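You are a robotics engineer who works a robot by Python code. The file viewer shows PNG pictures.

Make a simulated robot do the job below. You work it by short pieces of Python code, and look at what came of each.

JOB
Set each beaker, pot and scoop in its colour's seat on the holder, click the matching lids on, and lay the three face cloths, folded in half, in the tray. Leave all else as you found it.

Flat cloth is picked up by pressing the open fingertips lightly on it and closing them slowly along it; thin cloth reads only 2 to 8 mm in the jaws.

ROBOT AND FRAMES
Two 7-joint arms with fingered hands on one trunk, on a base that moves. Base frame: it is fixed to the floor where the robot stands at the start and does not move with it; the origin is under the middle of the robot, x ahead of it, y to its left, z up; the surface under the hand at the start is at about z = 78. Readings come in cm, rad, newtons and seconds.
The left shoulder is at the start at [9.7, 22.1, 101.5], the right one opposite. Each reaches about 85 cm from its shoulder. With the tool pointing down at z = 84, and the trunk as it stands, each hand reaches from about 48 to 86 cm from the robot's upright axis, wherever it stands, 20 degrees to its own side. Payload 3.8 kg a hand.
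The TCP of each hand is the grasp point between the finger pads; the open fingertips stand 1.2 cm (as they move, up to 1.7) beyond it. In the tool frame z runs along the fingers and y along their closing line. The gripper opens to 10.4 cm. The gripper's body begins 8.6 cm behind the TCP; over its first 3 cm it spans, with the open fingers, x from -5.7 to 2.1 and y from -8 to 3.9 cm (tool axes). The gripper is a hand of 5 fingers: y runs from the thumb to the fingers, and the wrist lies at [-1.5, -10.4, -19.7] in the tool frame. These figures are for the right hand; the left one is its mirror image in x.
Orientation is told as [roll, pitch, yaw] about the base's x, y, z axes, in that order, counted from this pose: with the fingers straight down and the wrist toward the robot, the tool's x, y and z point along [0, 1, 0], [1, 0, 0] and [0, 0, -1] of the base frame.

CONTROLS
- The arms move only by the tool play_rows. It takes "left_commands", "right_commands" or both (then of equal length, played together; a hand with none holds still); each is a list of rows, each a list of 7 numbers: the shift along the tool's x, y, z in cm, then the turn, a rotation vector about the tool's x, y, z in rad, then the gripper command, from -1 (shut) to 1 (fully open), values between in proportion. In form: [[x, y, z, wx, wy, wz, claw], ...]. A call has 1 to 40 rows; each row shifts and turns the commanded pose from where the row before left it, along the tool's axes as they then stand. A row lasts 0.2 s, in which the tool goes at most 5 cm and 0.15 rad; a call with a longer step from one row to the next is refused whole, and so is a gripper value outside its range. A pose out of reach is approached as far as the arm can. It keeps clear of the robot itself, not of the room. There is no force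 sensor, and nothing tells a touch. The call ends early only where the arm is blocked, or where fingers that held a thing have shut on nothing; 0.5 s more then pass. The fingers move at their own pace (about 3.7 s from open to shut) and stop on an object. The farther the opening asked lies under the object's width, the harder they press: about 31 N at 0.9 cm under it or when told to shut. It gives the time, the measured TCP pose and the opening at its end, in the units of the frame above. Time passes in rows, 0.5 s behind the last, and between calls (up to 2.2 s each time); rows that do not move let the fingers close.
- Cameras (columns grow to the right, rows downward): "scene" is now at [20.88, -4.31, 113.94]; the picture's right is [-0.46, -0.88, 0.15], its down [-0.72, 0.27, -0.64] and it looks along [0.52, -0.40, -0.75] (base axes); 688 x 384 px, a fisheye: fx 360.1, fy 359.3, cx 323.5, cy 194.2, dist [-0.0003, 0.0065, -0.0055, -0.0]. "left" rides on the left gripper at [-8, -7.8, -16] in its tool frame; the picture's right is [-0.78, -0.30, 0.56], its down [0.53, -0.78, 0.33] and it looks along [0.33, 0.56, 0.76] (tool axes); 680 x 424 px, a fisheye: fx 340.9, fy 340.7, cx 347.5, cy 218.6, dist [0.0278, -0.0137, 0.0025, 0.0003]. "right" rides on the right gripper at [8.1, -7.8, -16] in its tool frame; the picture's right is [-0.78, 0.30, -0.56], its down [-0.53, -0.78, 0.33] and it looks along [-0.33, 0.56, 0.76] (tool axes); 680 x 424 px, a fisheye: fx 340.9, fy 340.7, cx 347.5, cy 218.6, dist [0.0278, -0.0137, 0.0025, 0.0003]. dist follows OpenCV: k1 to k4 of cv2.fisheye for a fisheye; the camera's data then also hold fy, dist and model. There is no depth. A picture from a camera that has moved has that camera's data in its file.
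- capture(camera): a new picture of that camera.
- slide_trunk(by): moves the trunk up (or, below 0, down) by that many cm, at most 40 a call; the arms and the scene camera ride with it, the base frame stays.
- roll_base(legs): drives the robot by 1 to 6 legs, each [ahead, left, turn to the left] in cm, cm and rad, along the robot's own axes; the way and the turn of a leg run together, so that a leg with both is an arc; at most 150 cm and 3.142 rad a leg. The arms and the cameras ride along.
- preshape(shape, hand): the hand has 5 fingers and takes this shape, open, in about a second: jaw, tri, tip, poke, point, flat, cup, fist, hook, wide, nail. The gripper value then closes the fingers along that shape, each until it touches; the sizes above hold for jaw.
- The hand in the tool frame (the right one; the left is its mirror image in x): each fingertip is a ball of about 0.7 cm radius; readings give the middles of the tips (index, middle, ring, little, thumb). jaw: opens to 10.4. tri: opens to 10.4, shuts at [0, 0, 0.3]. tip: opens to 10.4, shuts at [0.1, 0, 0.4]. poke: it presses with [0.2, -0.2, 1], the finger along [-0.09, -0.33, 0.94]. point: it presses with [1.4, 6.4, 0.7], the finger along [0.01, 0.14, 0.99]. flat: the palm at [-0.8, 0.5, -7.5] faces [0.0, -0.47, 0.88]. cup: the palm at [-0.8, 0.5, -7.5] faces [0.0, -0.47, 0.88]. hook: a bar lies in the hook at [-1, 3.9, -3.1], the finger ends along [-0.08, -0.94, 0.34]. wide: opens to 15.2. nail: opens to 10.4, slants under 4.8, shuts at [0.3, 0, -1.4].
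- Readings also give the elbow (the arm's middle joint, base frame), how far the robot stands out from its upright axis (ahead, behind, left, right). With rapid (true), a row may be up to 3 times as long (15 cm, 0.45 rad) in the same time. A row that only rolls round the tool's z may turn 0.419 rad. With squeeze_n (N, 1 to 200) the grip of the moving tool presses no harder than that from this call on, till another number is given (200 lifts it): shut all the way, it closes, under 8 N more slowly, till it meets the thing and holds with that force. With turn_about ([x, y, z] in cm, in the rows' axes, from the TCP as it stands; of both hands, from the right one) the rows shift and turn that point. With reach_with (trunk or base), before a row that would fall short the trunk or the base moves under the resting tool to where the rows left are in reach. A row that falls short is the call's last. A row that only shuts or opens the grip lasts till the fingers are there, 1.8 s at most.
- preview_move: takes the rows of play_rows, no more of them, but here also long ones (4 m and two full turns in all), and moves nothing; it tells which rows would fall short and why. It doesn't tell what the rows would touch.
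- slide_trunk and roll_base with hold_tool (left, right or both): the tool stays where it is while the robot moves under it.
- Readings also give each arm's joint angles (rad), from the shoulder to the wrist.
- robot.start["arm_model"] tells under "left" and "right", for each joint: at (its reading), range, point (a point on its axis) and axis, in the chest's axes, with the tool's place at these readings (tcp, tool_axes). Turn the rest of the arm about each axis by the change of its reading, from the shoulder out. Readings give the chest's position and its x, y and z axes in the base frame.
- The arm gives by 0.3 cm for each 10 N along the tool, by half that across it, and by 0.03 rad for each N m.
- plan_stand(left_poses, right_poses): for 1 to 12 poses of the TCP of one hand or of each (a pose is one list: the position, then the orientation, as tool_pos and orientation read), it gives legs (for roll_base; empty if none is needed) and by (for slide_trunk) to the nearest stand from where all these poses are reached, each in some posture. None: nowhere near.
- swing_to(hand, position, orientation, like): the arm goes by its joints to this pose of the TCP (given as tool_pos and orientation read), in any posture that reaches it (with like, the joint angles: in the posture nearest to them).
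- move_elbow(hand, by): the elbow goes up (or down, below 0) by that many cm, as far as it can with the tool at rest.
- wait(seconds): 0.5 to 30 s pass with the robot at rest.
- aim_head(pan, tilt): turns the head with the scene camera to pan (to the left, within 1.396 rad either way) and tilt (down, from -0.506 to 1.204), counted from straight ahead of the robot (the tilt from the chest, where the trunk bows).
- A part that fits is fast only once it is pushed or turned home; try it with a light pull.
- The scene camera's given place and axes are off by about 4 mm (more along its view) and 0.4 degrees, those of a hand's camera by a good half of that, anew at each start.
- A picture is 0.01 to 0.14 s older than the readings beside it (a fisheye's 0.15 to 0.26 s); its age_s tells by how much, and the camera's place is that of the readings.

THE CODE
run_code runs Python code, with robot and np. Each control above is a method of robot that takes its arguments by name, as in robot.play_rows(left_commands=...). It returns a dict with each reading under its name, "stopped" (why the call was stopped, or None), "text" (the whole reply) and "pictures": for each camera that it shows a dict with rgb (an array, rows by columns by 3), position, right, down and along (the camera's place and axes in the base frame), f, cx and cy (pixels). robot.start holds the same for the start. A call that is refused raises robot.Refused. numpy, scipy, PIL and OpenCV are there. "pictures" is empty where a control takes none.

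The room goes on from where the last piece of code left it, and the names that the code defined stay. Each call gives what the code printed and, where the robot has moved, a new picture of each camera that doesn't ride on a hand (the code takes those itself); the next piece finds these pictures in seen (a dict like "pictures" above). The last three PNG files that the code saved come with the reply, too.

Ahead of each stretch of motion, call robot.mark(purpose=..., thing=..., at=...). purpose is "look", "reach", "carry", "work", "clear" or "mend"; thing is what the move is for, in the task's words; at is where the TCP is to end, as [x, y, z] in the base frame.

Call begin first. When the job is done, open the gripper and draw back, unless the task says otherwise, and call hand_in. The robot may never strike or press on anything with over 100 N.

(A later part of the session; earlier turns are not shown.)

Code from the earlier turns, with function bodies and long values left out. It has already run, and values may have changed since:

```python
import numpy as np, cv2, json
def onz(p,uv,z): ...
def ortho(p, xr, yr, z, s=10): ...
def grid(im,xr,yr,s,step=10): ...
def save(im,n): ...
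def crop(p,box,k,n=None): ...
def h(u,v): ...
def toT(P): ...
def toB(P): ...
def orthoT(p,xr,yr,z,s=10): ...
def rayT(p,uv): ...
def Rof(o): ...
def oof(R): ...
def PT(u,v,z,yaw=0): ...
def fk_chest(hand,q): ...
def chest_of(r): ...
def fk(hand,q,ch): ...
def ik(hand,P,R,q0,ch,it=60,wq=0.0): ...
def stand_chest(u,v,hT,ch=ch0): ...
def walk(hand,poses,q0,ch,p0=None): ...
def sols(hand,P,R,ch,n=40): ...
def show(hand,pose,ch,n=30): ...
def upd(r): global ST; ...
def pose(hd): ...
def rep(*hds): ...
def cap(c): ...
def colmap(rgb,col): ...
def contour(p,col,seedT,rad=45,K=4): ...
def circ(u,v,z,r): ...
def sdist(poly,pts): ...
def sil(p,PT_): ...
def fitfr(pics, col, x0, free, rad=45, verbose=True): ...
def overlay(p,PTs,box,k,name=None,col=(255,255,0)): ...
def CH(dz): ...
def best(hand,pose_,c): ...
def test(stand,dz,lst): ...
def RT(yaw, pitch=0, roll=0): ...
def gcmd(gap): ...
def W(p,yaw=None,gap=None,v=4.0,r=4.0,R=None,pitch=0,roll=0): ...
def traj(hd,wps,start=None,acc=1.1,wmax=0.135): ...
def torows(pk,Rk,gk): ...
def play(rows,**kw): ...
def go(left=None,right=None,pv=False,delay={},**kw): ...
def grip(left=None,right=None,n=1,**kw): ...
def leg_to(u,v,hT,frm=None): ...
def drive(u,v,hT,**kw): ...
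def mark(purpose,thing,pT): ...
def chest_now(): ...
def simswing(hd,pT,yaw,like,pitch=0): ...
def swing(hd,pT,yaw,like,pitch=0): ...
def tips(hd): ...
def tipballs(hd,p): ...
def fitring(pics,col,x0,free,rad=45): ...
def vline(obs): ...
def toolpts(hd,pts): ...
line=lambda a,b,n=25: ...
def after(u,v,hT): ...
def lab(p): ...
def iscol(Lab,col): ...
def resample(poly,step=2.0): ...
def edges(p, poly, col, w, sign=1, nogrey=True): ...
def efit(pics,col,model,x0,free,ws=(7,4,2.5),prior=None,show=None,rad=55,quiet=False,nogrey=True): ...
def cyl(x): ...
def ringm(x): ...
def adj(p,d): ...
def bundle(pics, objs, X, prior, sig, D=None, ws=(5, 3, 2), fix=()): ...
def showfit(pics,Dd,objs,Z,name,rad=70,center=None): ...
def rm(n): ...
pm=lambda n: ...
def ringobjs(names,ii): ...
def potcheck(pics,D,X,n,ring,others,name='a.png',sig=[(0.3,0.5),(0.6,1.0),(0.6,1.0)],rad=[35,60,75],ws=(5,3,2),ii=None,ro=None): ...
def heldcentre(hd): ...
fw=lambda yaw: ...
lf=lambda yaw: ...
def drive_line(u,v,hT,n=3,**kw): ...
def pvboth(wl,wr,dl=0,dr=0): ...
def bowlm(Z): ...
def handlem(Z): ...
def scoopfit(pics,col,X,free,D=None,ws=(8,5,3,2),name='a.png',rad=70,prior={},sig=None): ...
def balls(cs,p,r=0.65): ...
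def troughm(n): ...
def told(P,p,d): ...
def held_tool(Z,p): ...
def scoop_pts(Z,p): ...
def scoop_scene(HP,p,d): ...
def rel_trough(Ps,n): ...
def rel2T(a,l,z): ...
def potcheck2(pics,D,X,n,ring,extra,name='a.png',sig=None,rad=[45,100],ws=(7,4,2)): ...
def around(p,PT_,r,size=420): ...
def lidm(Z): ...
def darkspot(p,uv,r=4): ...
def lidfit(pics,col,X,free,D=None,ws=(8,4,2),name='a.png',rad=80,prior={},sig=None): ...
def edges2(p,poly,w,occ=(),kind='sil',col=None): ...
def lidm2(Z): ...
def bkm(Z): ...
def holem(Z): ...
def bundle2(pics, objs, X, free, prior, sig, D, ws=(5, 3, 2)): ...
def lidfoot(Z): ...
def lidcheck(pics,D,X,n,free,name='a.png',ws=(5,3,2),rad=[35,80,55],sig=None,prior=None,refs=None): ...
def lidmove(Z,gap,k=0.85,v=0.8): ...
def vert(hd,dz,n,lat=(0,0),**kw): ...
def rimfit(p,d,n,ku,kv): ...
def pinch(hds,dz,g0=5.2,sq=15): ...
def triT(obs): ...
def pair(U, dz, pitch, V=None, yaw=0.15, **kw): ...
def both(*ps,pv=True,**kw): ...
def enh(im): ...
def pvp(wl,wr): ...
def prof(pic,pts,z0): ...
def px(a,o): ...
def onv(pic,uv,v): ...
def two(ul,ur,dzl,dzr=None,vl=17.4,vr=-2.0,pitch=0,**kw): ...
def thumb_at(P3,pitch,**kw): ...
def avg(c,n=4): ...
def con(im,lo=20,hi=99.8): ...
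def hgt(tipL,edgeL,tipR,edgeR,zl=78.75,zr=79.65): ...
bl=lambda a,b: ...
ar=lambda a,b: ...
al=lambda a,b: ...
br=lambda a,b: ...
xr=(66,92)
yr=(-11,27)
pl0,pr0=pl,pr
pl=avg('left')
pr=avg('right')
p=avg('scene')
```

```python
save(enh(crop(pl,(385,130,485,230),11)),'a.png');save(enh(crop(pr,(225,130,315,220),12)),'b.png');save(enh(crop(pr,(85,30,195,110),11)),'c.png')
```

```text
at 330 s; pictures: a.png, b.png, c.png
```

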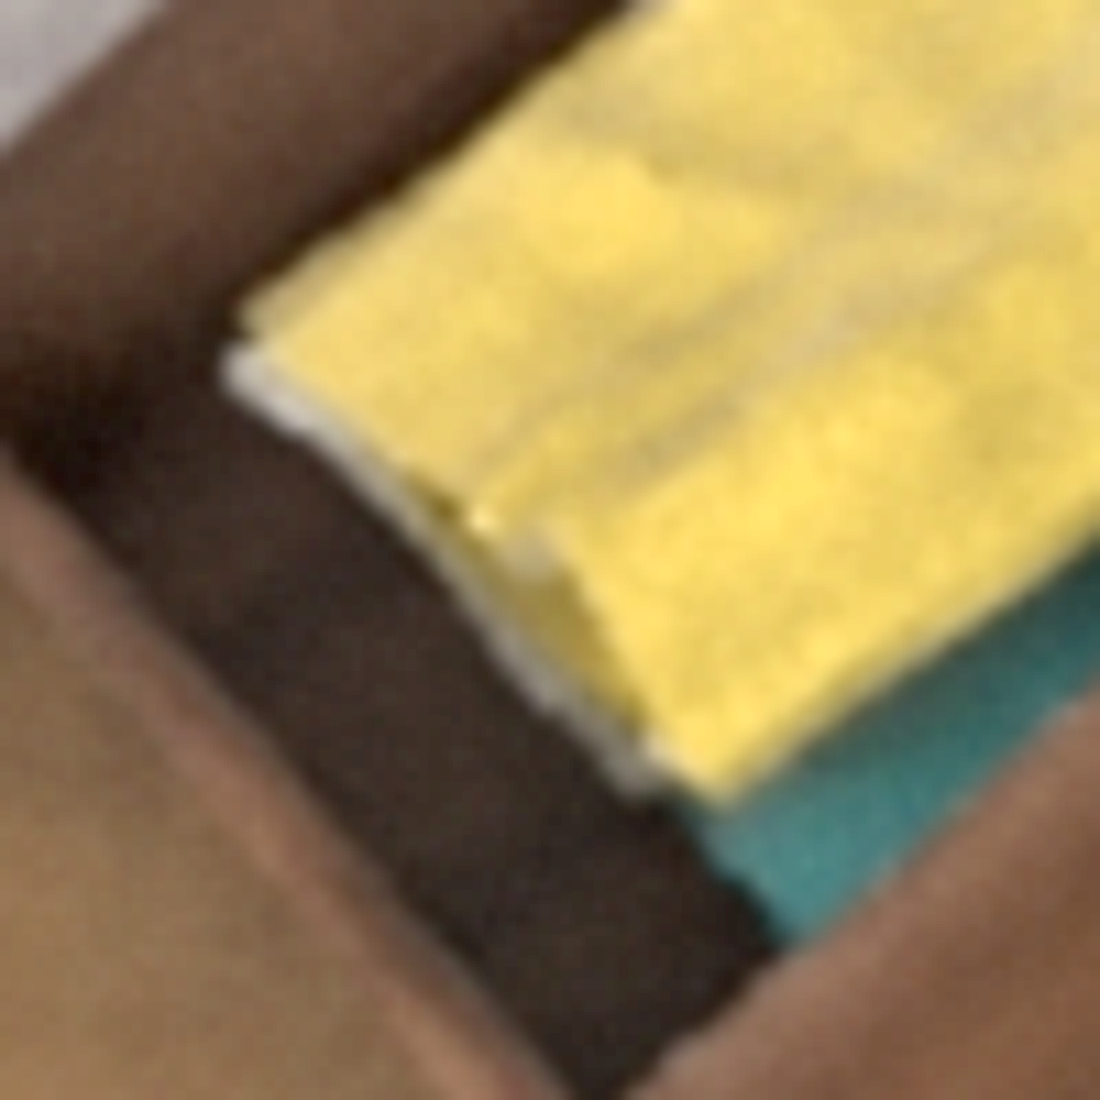

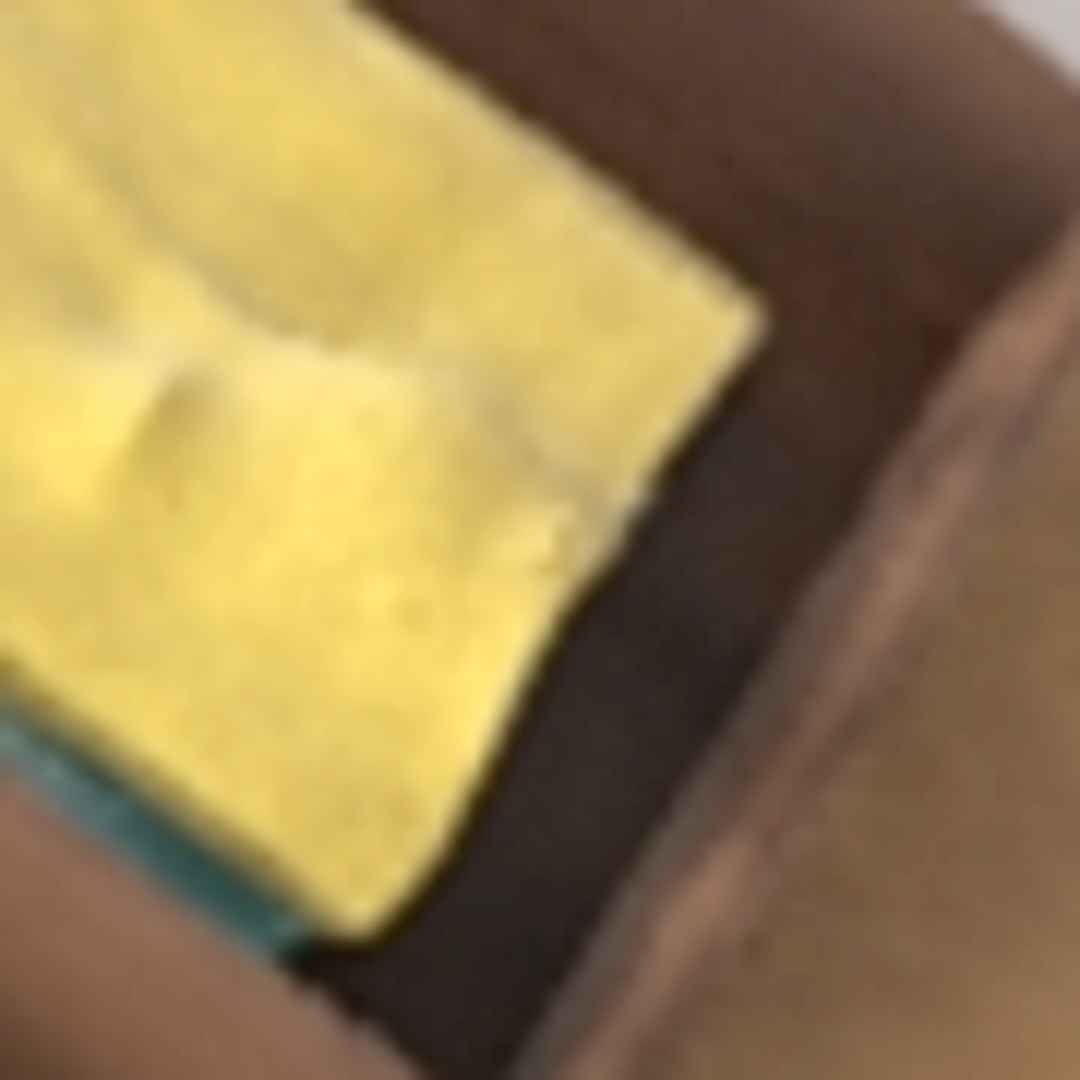

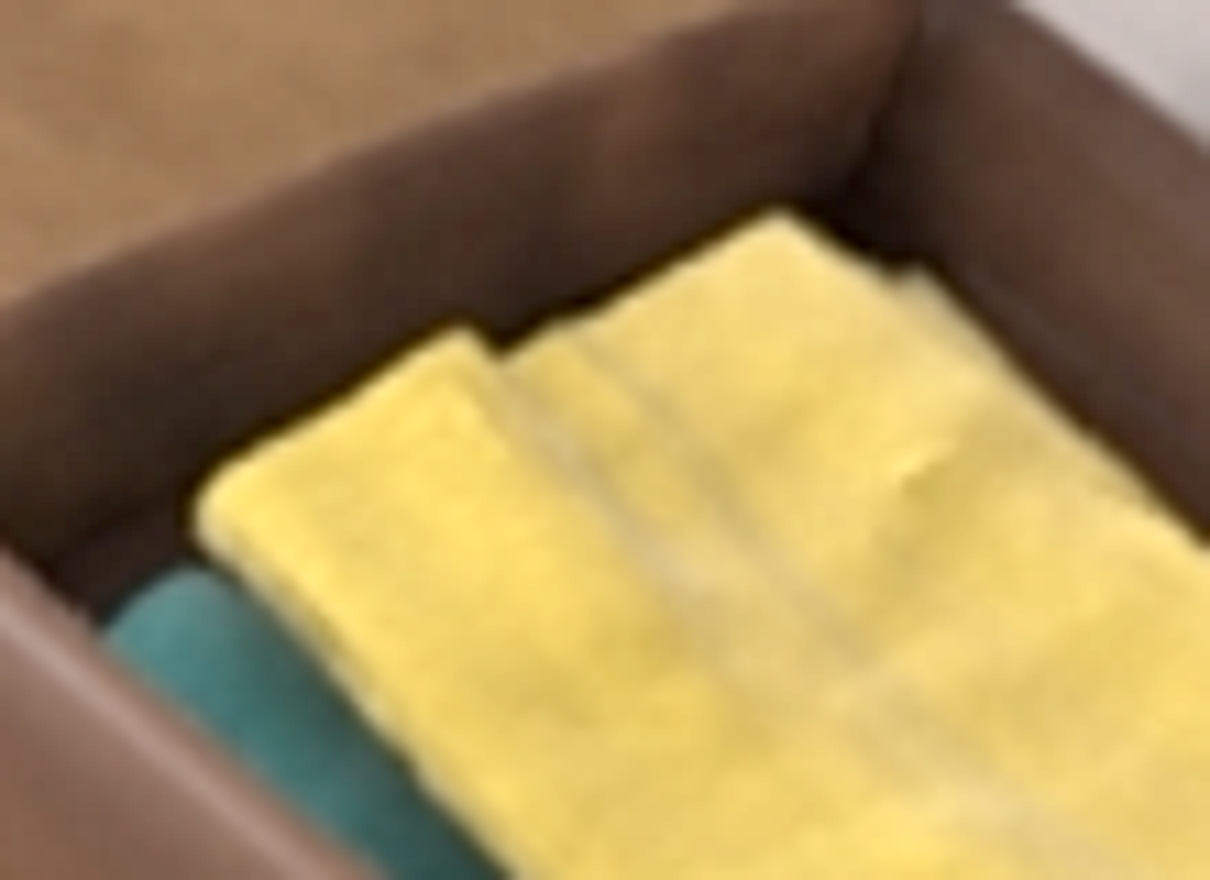

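```python
T1=triT([(pr0,(163.6,40)),(pr,(85+780/11,30+210/11)),(pl,(385+262/11,130+345/11)),(p,(230+235/7,90+263/7))])
B1=triT([(pr0,(185.5,44.5)),(pr,(85+920/11,30+268/11)),(pl,(385+238/11,130+312/11)),(p,(230+268/7,90+243/7))])
print(T1-B1,np.linalg.norm(T1-B1))
triT([(pr,(85+462/11,30+325/11)),(pl,(385+555/11,130+540/11))])
```

```text
[78.66 19.82 84.49] [[np.float64(-1.9), np.float64(4.2)], [np.float64(0.5), np.float64(0.2)], [np.float64(0.4), np.float64(-0.4)], [np.float64(-1.2), np.float64(-1.6)]]
[81.83 19.58 82.78] [[np.float64(-1.2), np.float64(4.1)], [np.float64(0.3), np.float64(0.3)], [np.float64(0.9), np.float64(-1.3)], [np.float64(-2.0), np.float64(-1.4)]]
[-3.17  0.23  1.7 ] 3.602326557114772
[72.27 19.   85.29] [[np.float64(-0.7), np.float64(0.7)], [np.float64(-0.7), np.float64(-0.8)]]
at 330 s; pictures: none, as the robot has not moved
```

```python
def relv(views,B):
    A=np.zeros((3,3));b=np.zeros(3);rays=[]
    for pic,ub,ut in views:
        c=toT(np.array(pic['position']));db=toT(onz(pic,ub,80))-c;db/=np.linalg.norm(db);dt=toT(onz(pic,ut,80))-c;dt/=np.linalg.norm(dt)
        c2=B-db*np.linalg.norm(B-c);M=np.eye(3)-np.outer(dt,dt);A+=M;b+=M@c2;rays.append((M,c2,(c2-c).round(1)))
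    X=np.linalg.solve(A,b);print('diff',(X-B).round(2),'res',[np.linalg.norm(M@(X-c2)).round(2) for M,c2,_ in rays],[s for _,_,s in rays])
V=[(pr0,(185.5,44.5),(163.6,40)),(pr,(85+920/11,30+268/11),(85+780/11,30+210/11)),(pl,(385+238/11,130+312/11),(385+262/11,130+345/11)),(p,(230+268/7,90+243/7),(230+235/7,90+263/7))]
B=np.array([83.8,20.3,80.5])
relv(V,B);relv(V[:3],B);relv([V[0],V[2]],B);relv([V[0],V[3]],B)
save(enh(crop(pl,(500,30,620,110),11)),'a.png')
xr=(66,92);yr=(-11,27)
save(enh(np.hstack([grid(orthoT(pl0,xr,yr,81.0,18),xr,yr,18,5),grid(orthoT(pl,xr,yr,81.0,18),xr,yr,18,5)])),'o.png')
```

```text
diff [-3.41  0.23  1.85] res [np.float64(0.04), np.float64(0.04), np.float64(0.13), np.float64(0.18)] [array([-0.1, -0.8, -0.7]), array([-0.1, -0.7, -0.8]), array([-0.4,  0.6, -0.5]), array([-0.3,  0.7, -0.2])]
diff [-3.51  0.12  1.94] res [np.float64(0.01), np.float64(0.05), np.float64(0.04)] [array([-0.1, -0.8, -0.7]), array([-0.1, -0.7, -0.8]), array([-0.4,  0.6, -0.5])]
diff [-3.5   0.11  1.96] res [np.float64(0.02), np.float64(0.02)] [array([-0.1, -0.8, -0.7]), array([-0.4,  0.6, -0.5])]
diff [-3.05  0.49  1.51] res [np.float64(0.02), np.float64(0.02)] [array([-0.1, -0.8, -0.7]), array([-0.3,  0.7, -0.2])]
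at 330 s; pictures: a.png, o.png
```

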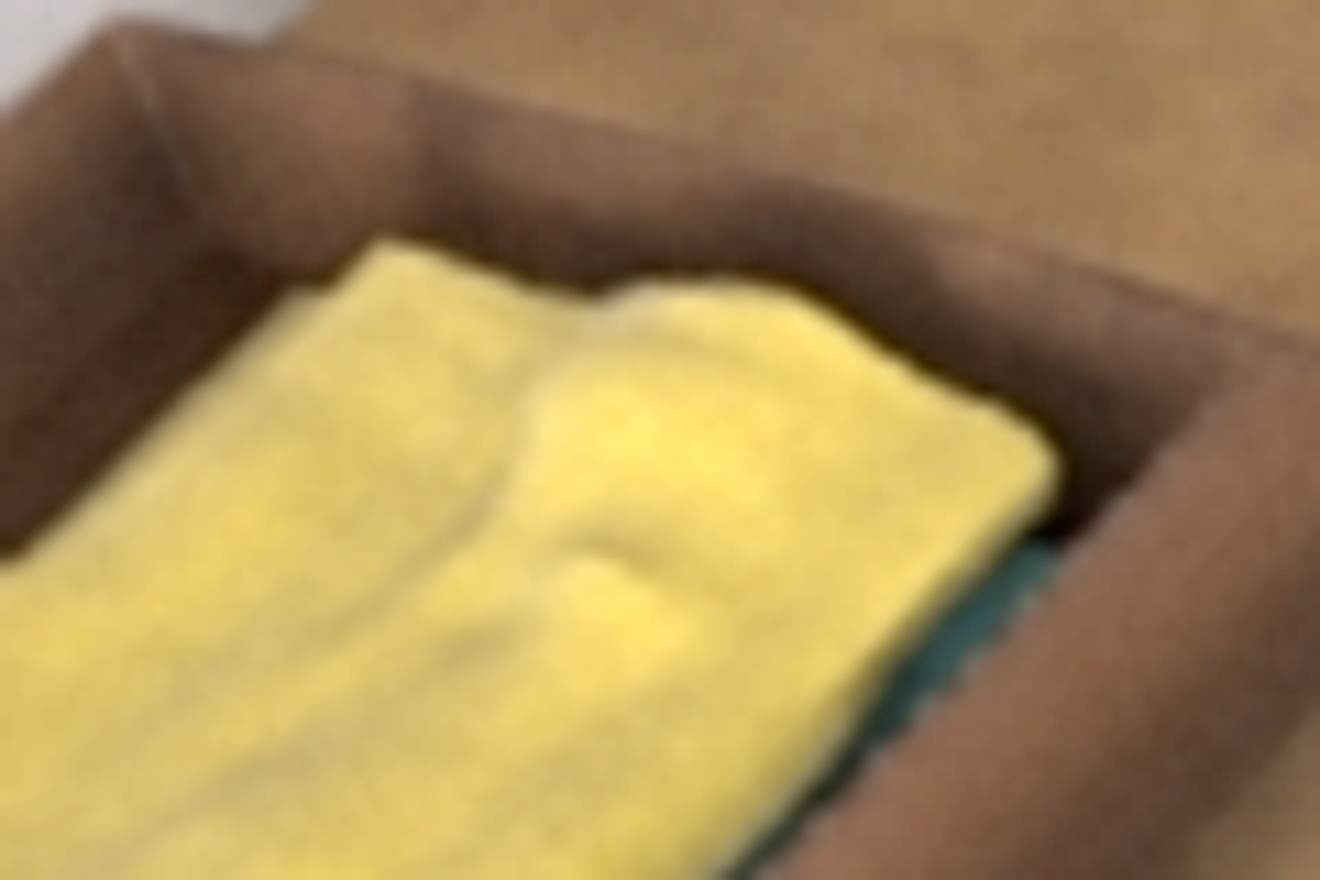

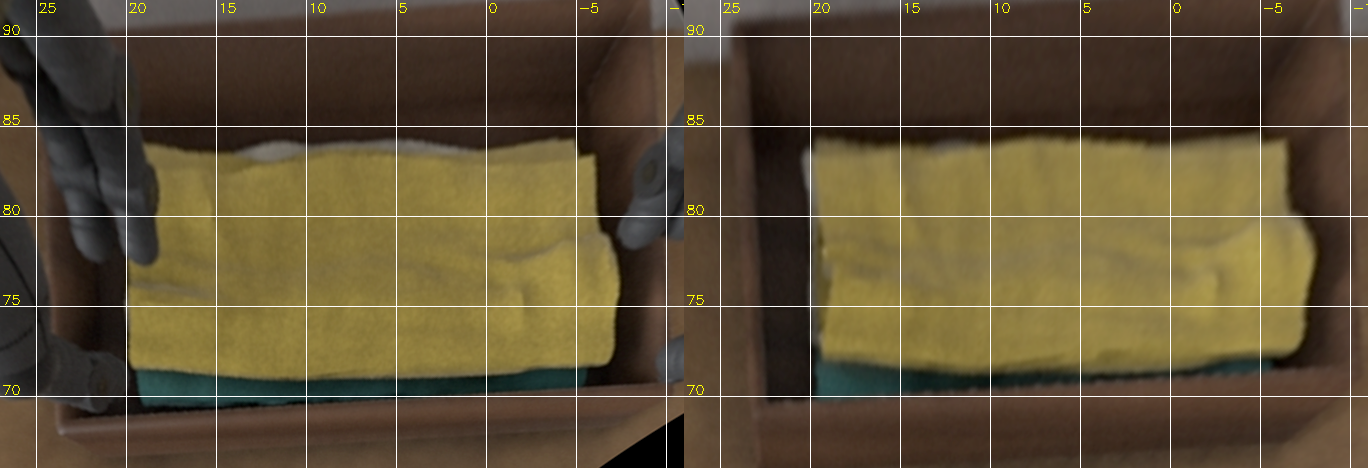

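```python
V2=[(pl0,(470+505/11,25+258/11),(470+652/11,25+222/11)),(pl,(500+292/11,30+290/11),(500+385/11,30+238/11)),(pr,(225+752/12,130+290/12),(225+768/12,130+322/12))]
relv(V2,np.array([84.8,-4.8,80.3]));relv(V2[:2],np.array([84.8,-4.8,80.3]))
def shifted(pic,d):
    q=dict(pic);q['position']=np.array(pic['position'])+toB(d)-toB([0,0,0]);return q
L=shifted(pl,[-0.35,0.6,-0.5]);Rr=shifted(pr,[-0.15,-0.7,-0.8]);L0=shifted(pl0,[-0.35,0.6,-0.5]);R0=shifted(pr0,[-0.15,-0.75,-0.75])
print('top right corner');triT([(L,V2[1][2]),(Rr,V2[2][2]),(L0,V2[0][2])])
print('top left corner');triT([(R0,V[0][2]),(Rr,V[1][2]),(L,V[2][2])])
print('left ruck');triT([(Rr,(85+462/11,30+325/11)),(L,(385+555/11,130+540/11))])
print('left valley');triT([(Rr,(85+545/11,30+322/11)),(L,(385+480/11,130+515/11))])
print('right ruck');triT([(Rr,(225+555/12,130+530/12)),(L,(500+730/11,30+278/11))])
print('right pleat');triT([(Rr,(225+180/12,130+372/12)),(L,(500+560/11,30+560/11))])
print('left fold');triT([(Rr,(85+200/11,30+500/11)),(L,(385+715/11,130+790/11))])
print('right fold');triT([(Rr,(225+360/12,130+930/12)),(L,(500+1055/11,30+470/11))])
```

```text
diff [-1.97 -0.45  1.17] res [np.float64(0.06), np.float64(0.05), np.float64(0.06)] [array([ 0.1,  0.4, -0.2]), array([-0.1,  0.3, -0.4]), array([-0.2, -1.8, -0.3])]
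diff [-2.16 -0.33  1.29] res [np.float64(0.04), np.float64(0.04)] [array([ 0.1,  0.4, -0.2]), array([-0.1,  0.3, -0.4])]
top right corner
[81.32 -4.22 82.22] [[np.float64(0.4), np.float64(0.0)], [np.float64(-0.1), np.float64(-0.0)], [np.float64(-0.6), np.float64(-0.2)]]
top left corner
[80.26 20.45 82.44] [[np.float64(0.1), np.float64(0.4)], [np.float64(0.3), np.float64(-0.6)], [np.float64(0.2), np.float64(0.4)]]
left ruck
[73.56 19.5  83.25] [[np.float64(-0.4), np.float64(0.5)], [np.float64(-0.4), np.float64(-0.5)]]
left valley
[75.53 19.87 82.41] [[np.float64(-0.2), np.float64(0.3)], [np.float64(-0.2), np.float64(-0.3)]]
right ruck
[74.58 -4.12 83.71] [[np.float64(0.2), np.float64(-0.3)], [np.float64(0.2), np.float64(0.3)]]
right pleat
[74.44 -0.22 82.28] [[np.float64(0.3), np.float64(-0.4)], [np.float64(0.3), np.float64(0.4)]]
left fold
[70.47 19.9  81.81] [[np.float64(0.4), np.float64(-0.5)], [np.float64(0.5), np.float64(0.6)]]
right fold
[70.93 -5.16 81.58] [[np.float64(0.5), np.float64(-0.6)], [np.float64(0.4), np.float64(0.5)]]
at 330 s; pictures: none, as the robot has not moved
```

```python
mark('mend','yellow face cloth',(79.5,7.9,82.7))
both(two(74.5,76.0,7.5,vl=17.6,vr=-1.8,pitch=0.05,gap=1.3,v=1.5),two(76.4,77.7,3.0,vl=17.6,vr=-1.8,pitch=0.0,gap=1.3,v=0.9))
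pl=cap('left');pr=cap('right')
im1=np.hstack([enh(crop(pl,(320,0,660,340),2)),enh(crop(pr,(30,0,370,340),2))]);save(im1,'a.png')
save(enh(np.hstack([grid(orthoT(pl,xr,yr,81.6,18),xr,yr,18,5),grid(orthoT(pr,xr,yr,81.9,18),xr,yr,18,5)])),'o.png')
```

```text
t 335.0 base T [5.45 6.21] 0.013 chest z 117.02 out [78.0, 38.0, 35.0, 34.0]
left T [76.36 17.43 82.78] rpy 0.000 -0.004 -0.122 gap 1.32 elbow [ 37.07  34.62 108.21] q [ 1.38  0.3  -1.43  0.87  0.97 -0.84  0.58]
right T [77.66 -1.82 82.99] rpy 0.002 -0.009 0.185 gap 1.25 elbow [ 36.87 -17.25 104.51] q [ 1.2   0.13 -0.87  0.74  0.61 -0.95  0.31]
at 335 s; pictures: scene, a.png, o.png
```

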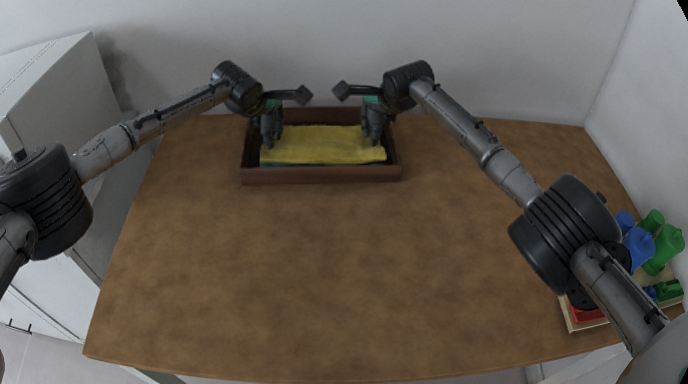

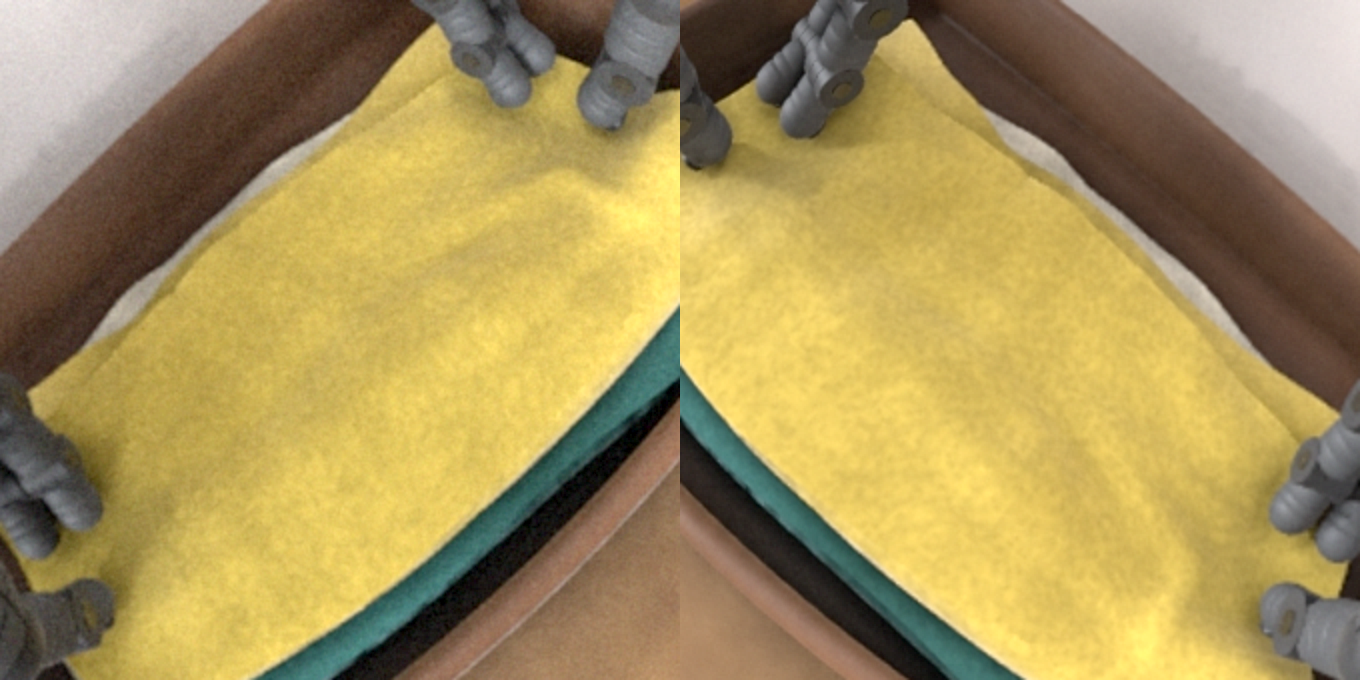

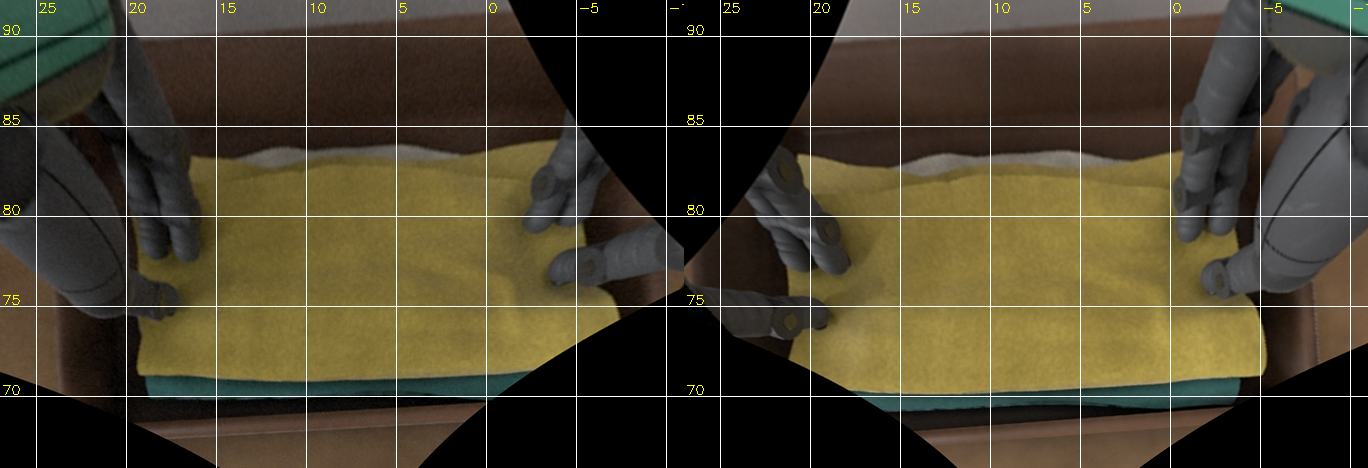

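```python
both(two(79.0,79.7,3.15,3.2,vl=17.7,vr=-1.75,pitch=0.07,gap=1.3,v=0.4))
pl=cap('left');pr=cap('right')
im1=np.hstack([enh(crop(pl,(320,0,660,340),2)),enh(crop(pr,(30,0,370,340),2))]);save(im1,'a.png')
save(enh(np.hstack([grid(orthoT(pl,xr,yr,81.6,18),xr,yr,18,5),grid(orthoT(pr,xr,yr,81.9,18),xr,yr,18,5)])),'o.png')
```

```text
t 336.9 base T [5.45 6.21] 0.013 chest z 117.02 out [80.0, 38.0, 34.0, 34.0]
left T [78.94 17.72 82.76] rpy -0.004 -0.068 -0.113 gap 1.58 elbow [ 37.41  32.56 108.09] q [ 1.38  0.23 -1.41  0.72  0.97 -0.75  0.53]
right T [79.73 -1.78 82.98] rpy -0.007 -0.065 0.185 gap 1.35 elbow [ 37.38 -15.57 105.6 ] q [ 1.24  0.07 -0.86  0.59  0.6  -0.83  0.27]
at 337 s; pictures: scene, a.png, o.png
```

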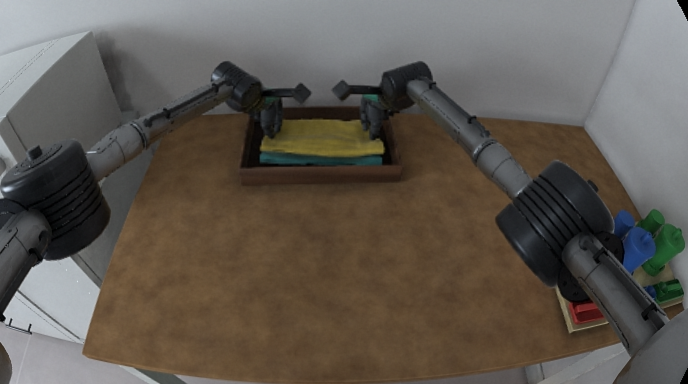

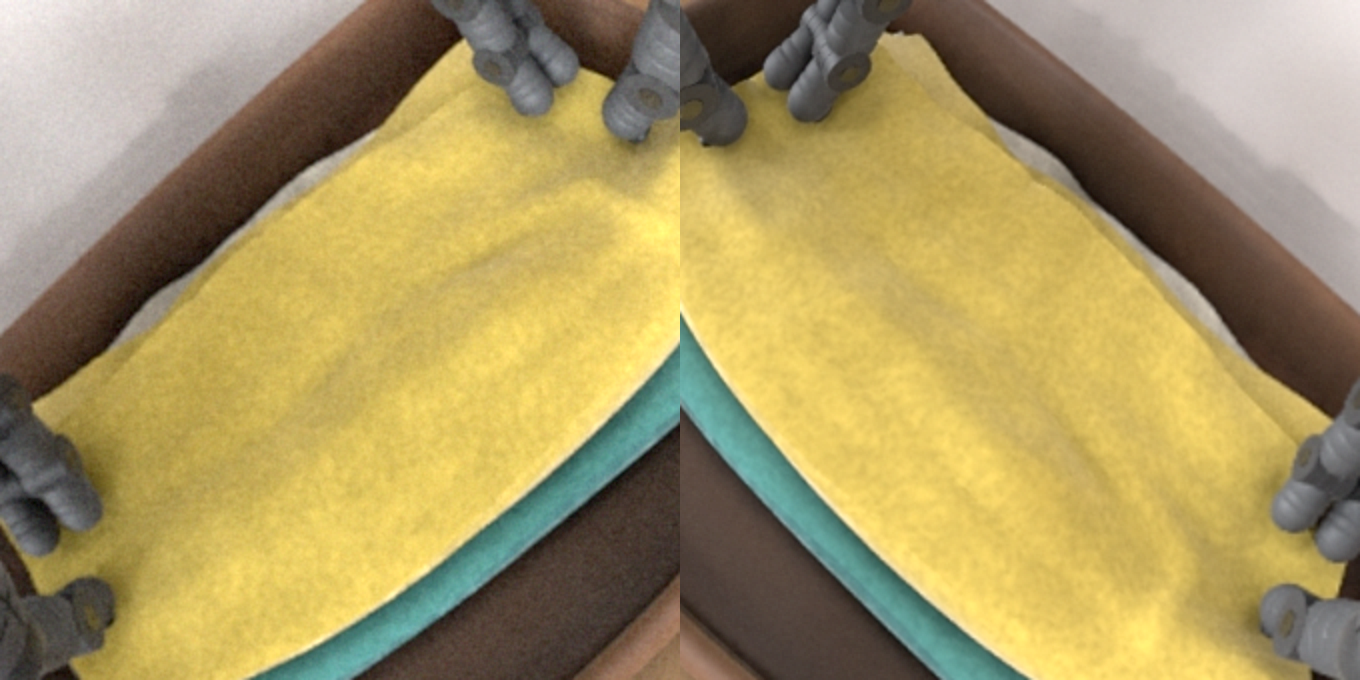

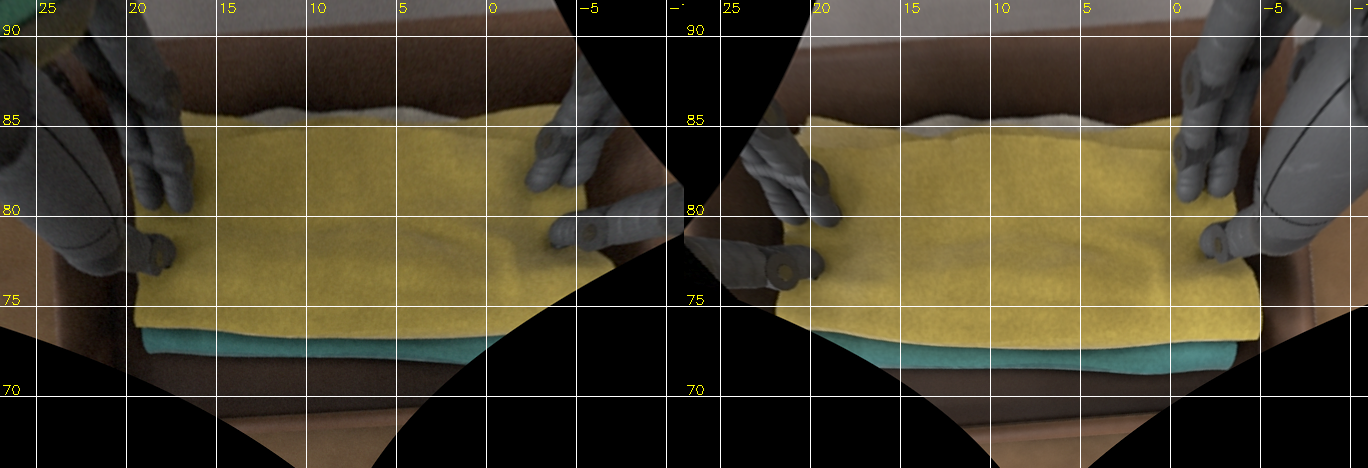

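```python
kw=dict(vl=17.6,vr=-1.9)
both(two(78.8,79.3,5.8,pitch=0.1,gap=1.6,v=0.9,**kw),two(78.0,77.6,6.0,pitch=0.16,gap=5.4,v=0.25,**kw),two(77.95,77.55,2.6,pitch=0.16,gap=5.4,v=0.7,**kw))
print(tips('left'),tips('right'))
pl=cap('left');pr=cap('right')
im1=np.hstack([enh(crop(pl,(290,0,680,390),2)),enh(crop(pr,(0,0,390,390),2))]);save(im1,'a.png')
save(enh(np.hstack([grid(orthoT(pl,xr,yr,81.6,18),xr,yr,18,5),grid(orthoT(pr,xr,yr,81.9,18),xr,yr,18,5)])),'o.png')
```

```text
t 340.7 base T [5.45 6.21] 0.013 chest z 117.02 out [79.0, 38.0, 36.0, 35.0]
left T [78.   17.63 82.21] rpy 0.007 -0.157 -0.110 gap 5.35 elbow [ 36.53  35.56 107.32] q [ 1.35  0.34 -1.47  0.93  0.78 -0.7   0.77]
right T [77.58 -1.91 82.45] rpy 0.002 -0.161 0.189 gap 5.15 elbow [ 35.18 -20.4  101.79] q [ 1.09  0.24 -0.91  0.96  0.5  -0.83  0.46]
[[81.35 16.3  82.33]
 [81.5  18.15 82.37]
 [76.58 20.32 87.63]
 [76.61 21.44 88.27]
 [74.56 18.   81.36]] [[80.72 -0.45 82.56]
 [81.1  -2.13 82.59]
 [76.54 -4.67 87.78]
 [76.49 -5.82 88.39]
 [74.28 -2.49 81.62]]
at 341 s; pictures: scene, a.png, o.png
```

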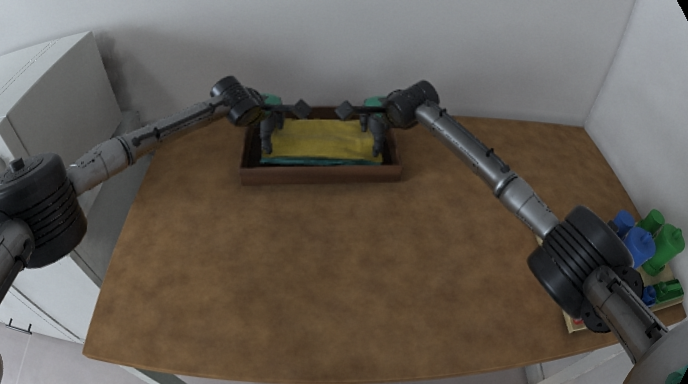

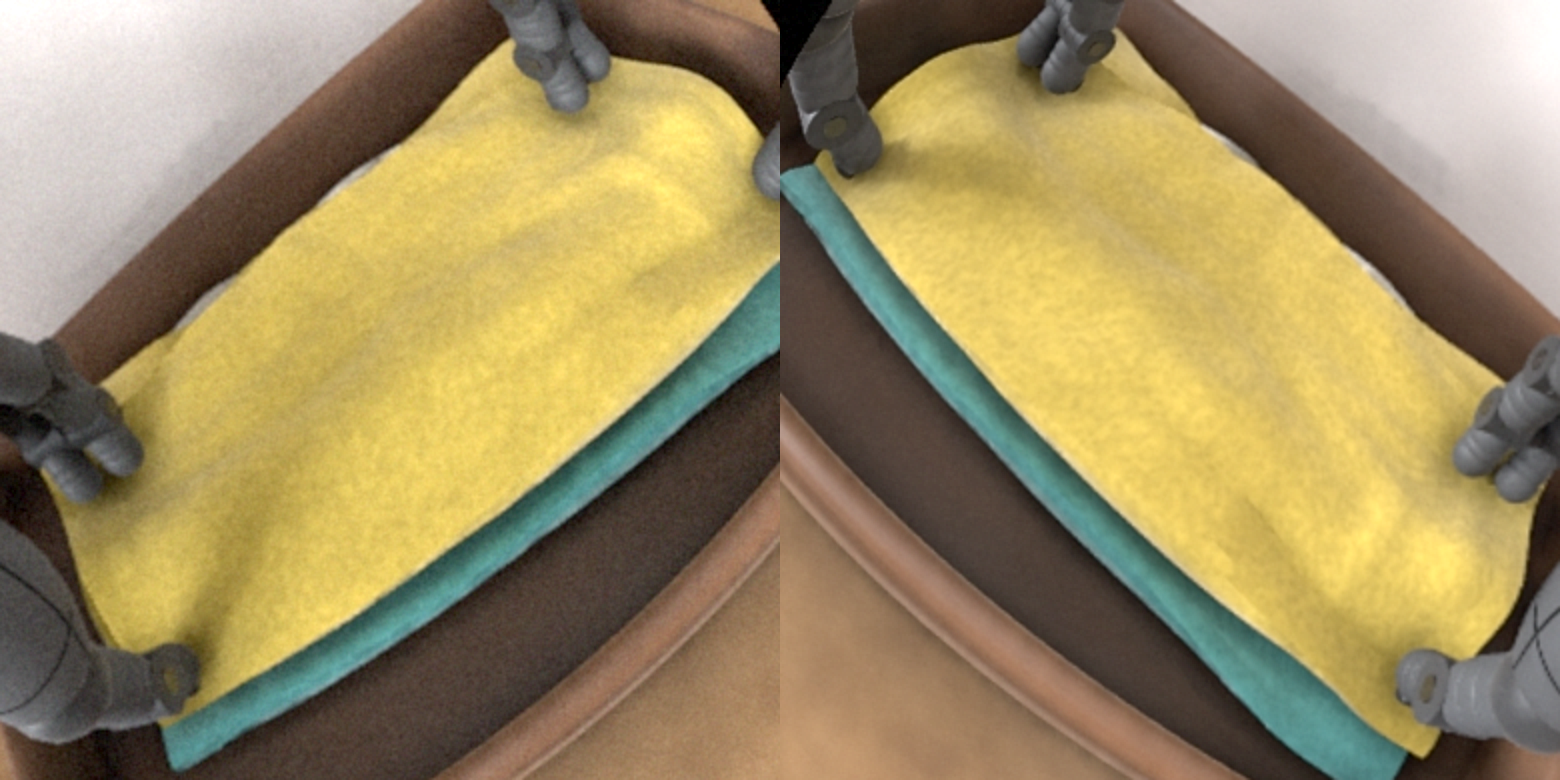

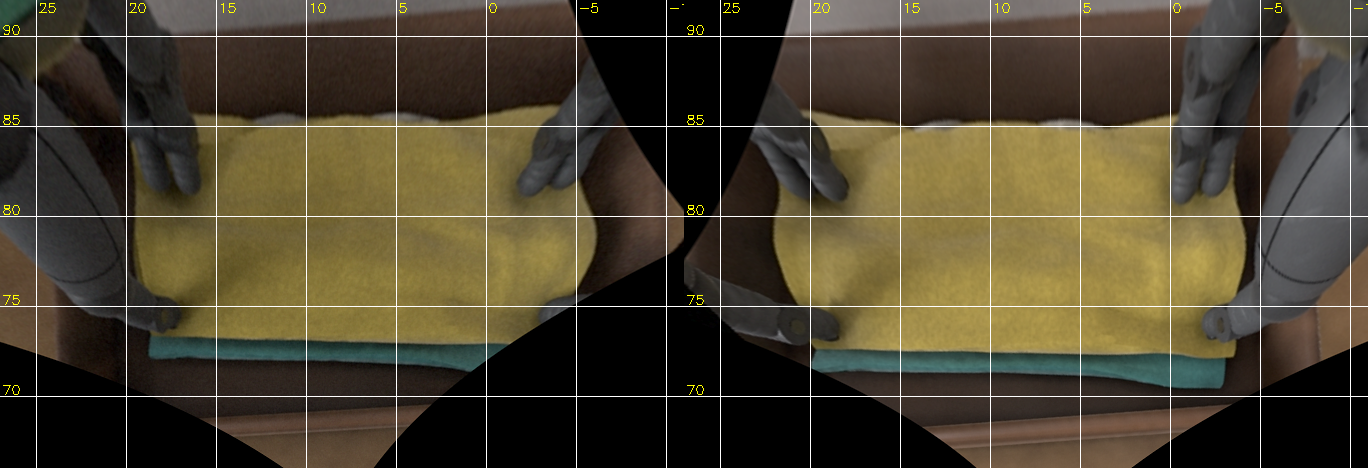

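```python
rows={hd:[[0,0.2,0,0,0,0,gcmd(g)] for g in (5.8,6.2,6.6,7.0,7.4)] for hd in ('left','right')}
for hd in rows:
    for r_ in rows[hd]: r_[2]=0.03
play(rows);rep();print(tips('left'),tips('right'))
pl=cap('left');pr=cap('right')
im1=np.hstack([enh(crop(pl,(290,0,680,390),2)),enh(crop(pr,(0,0,390,390),2))]);save(im1,'a.png')
save(enh(np.hstack([grid(orthoT(pl,xr,yr,81.6,18),xr,yr,18,5),grid(orthoT(pr,xr,yr,81.9,18),xr,yr,18,5)])),'o.png')
```

```text
t 342.2 base T [5.45 6.21] 0.013 chest z 117.01 out [80.0, 38.0, 35.0, 34.0]
left T [78.98 17.51 82.22] rpy 0.005 -0.157 -0.110 gap 7.52 elbow [ 36.9   34.31 107.4 ] q [ 1.36  0.29 -1.46  0.84  0.82 -0.68  0.71]
right T [78.57 -1.78 82.43] rpy 0.002 -0.159 0.190 gap 7.62 elbow [ 35.72 -19.25 102.49] q [ 1.12  0.21 -0.9   0.87  0.52 -0.81  0.42]
[[83.16 16.11 82.46]
 [83.4  17.92 82.48]
 [77.56 20.22 87.63]
 [77.59 21.34 88.27]
 [74.27 17.99 81.21]] [[82.72 -0.06 82.78]
 [83.13 -1.72 82.72]
 [77.54 -4.54 87.76]
 [77.49 -5.68 88.37]
 [73.92 -2.65 81.34]]
at 343 s; pictures: scene, a.png, o.png
```

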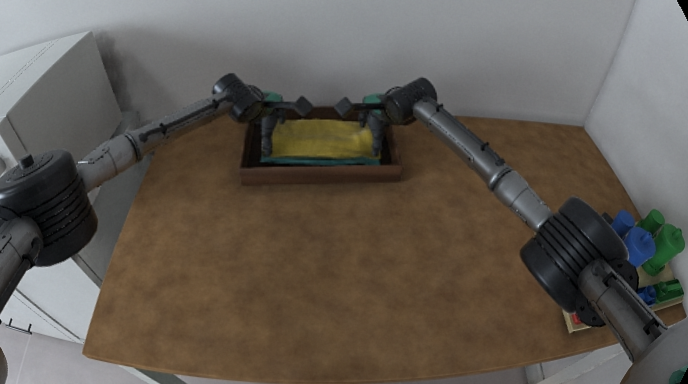

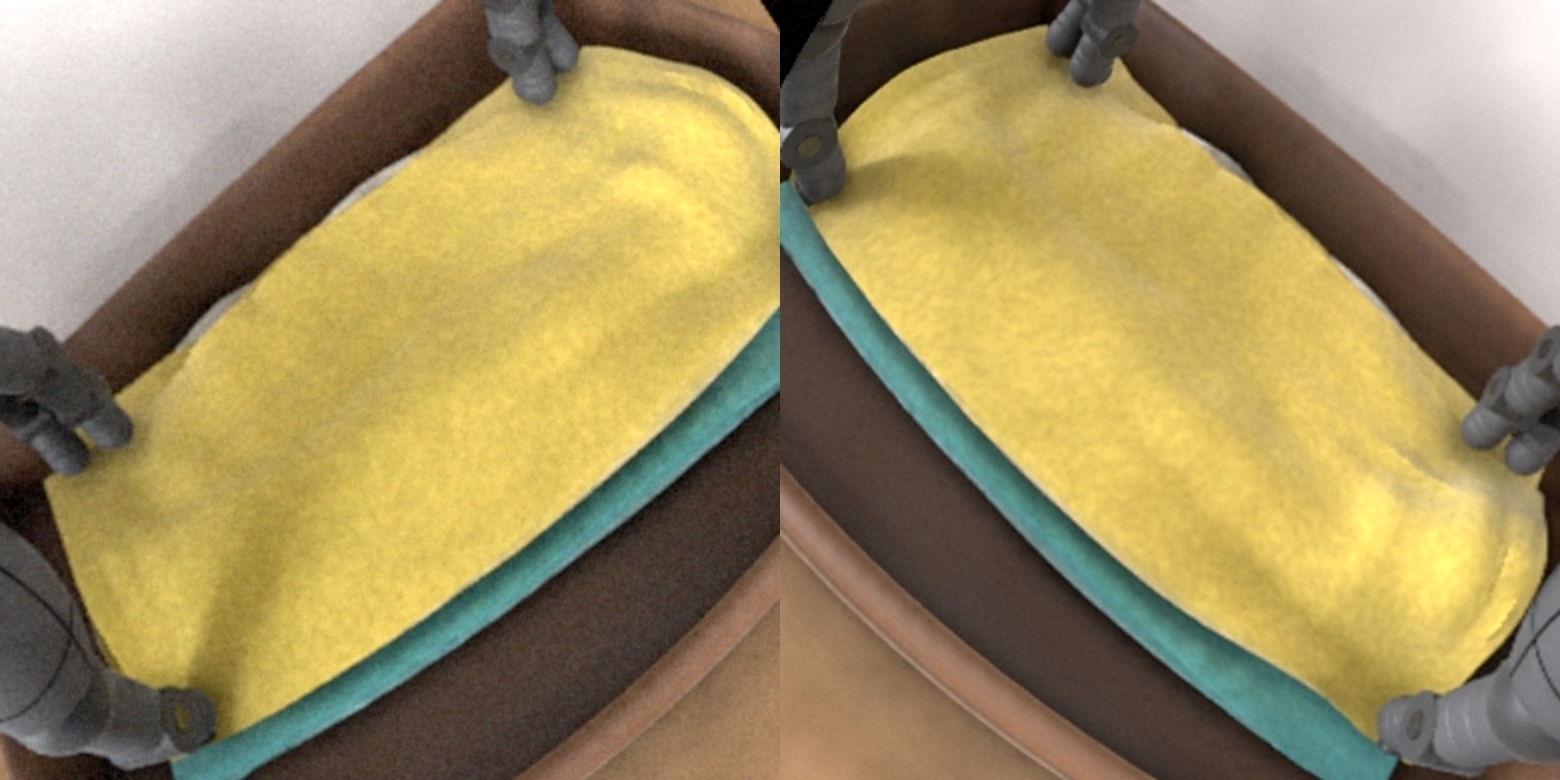

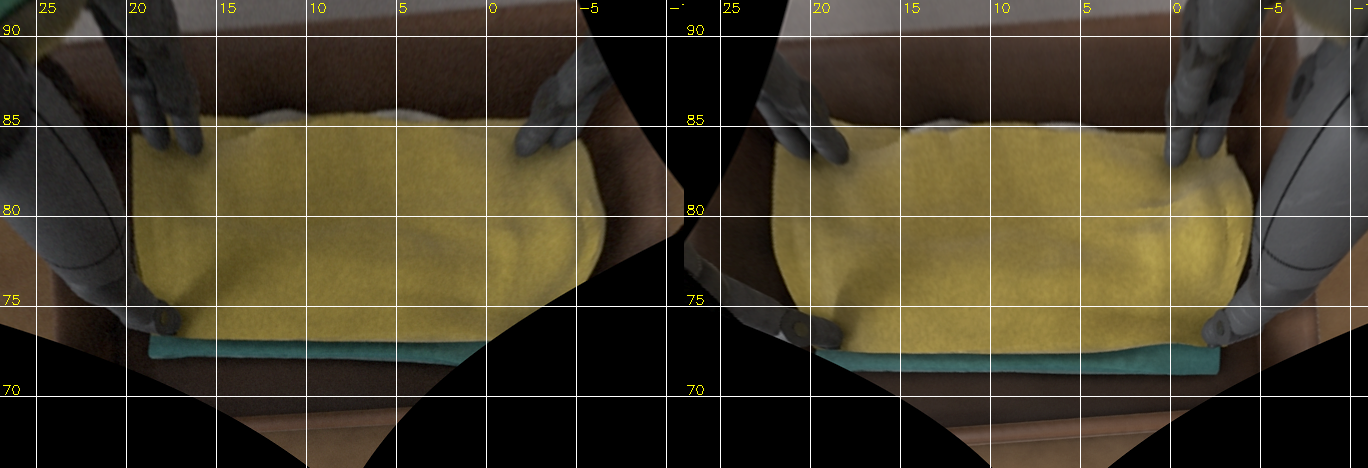

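```python
mark('clear','yellow face cloth',(73,7.9,90))
both(two(78.9,78.5,6.0,pitch=0.16,gap=7.4,v=0.9,**kw),two(72.5,72.5,10.0,pitch=0.16,gap=7.4,v=1.6,**kw))
pl0=avg('left');pr0=avg('right');p=avg('scene')
im1=np.hstack([enh(crop(pl0,(290,0,680,390),2)),enh(crop(pr0,(0,0,390,390),2))]);save(im1,'a.png')
save(enh(np.hstack([grid(orthoT(pl0,xr,yr,81.6,18),xr,yr,18,5),grid(orthoT(pr0,xr,yr,81.9,18),xr,yr,18,5)])),'o.png')
save(enh(crop(p,(230,90,420,190),7)),'s.png')
```

```text
t 345.3 base T [5.45 6.21] 0.013 chest z 117.11 out [74.0, 38.0, 43.0, 40.0]
left T [72.53 17.59 89.69] rpy 0.000 -0.161 -0.119 gap 7.36 elbow [ 34.62  42.31 110.11] q [ 1.42  0.58 -1.44  1.41  0.74 -0.93  0.91]
right T [72.5  -1.8  89.79] rpy 0.002 -0.162 0.178 gap 7.13 elbow [ 33.56 -25.17 101.7 ] q [ 1.05  0.41 -0.88  1.41  0.49 -1.11  0.59]
at 345 s; pictures: scene, a.png, o.png, s.png
```

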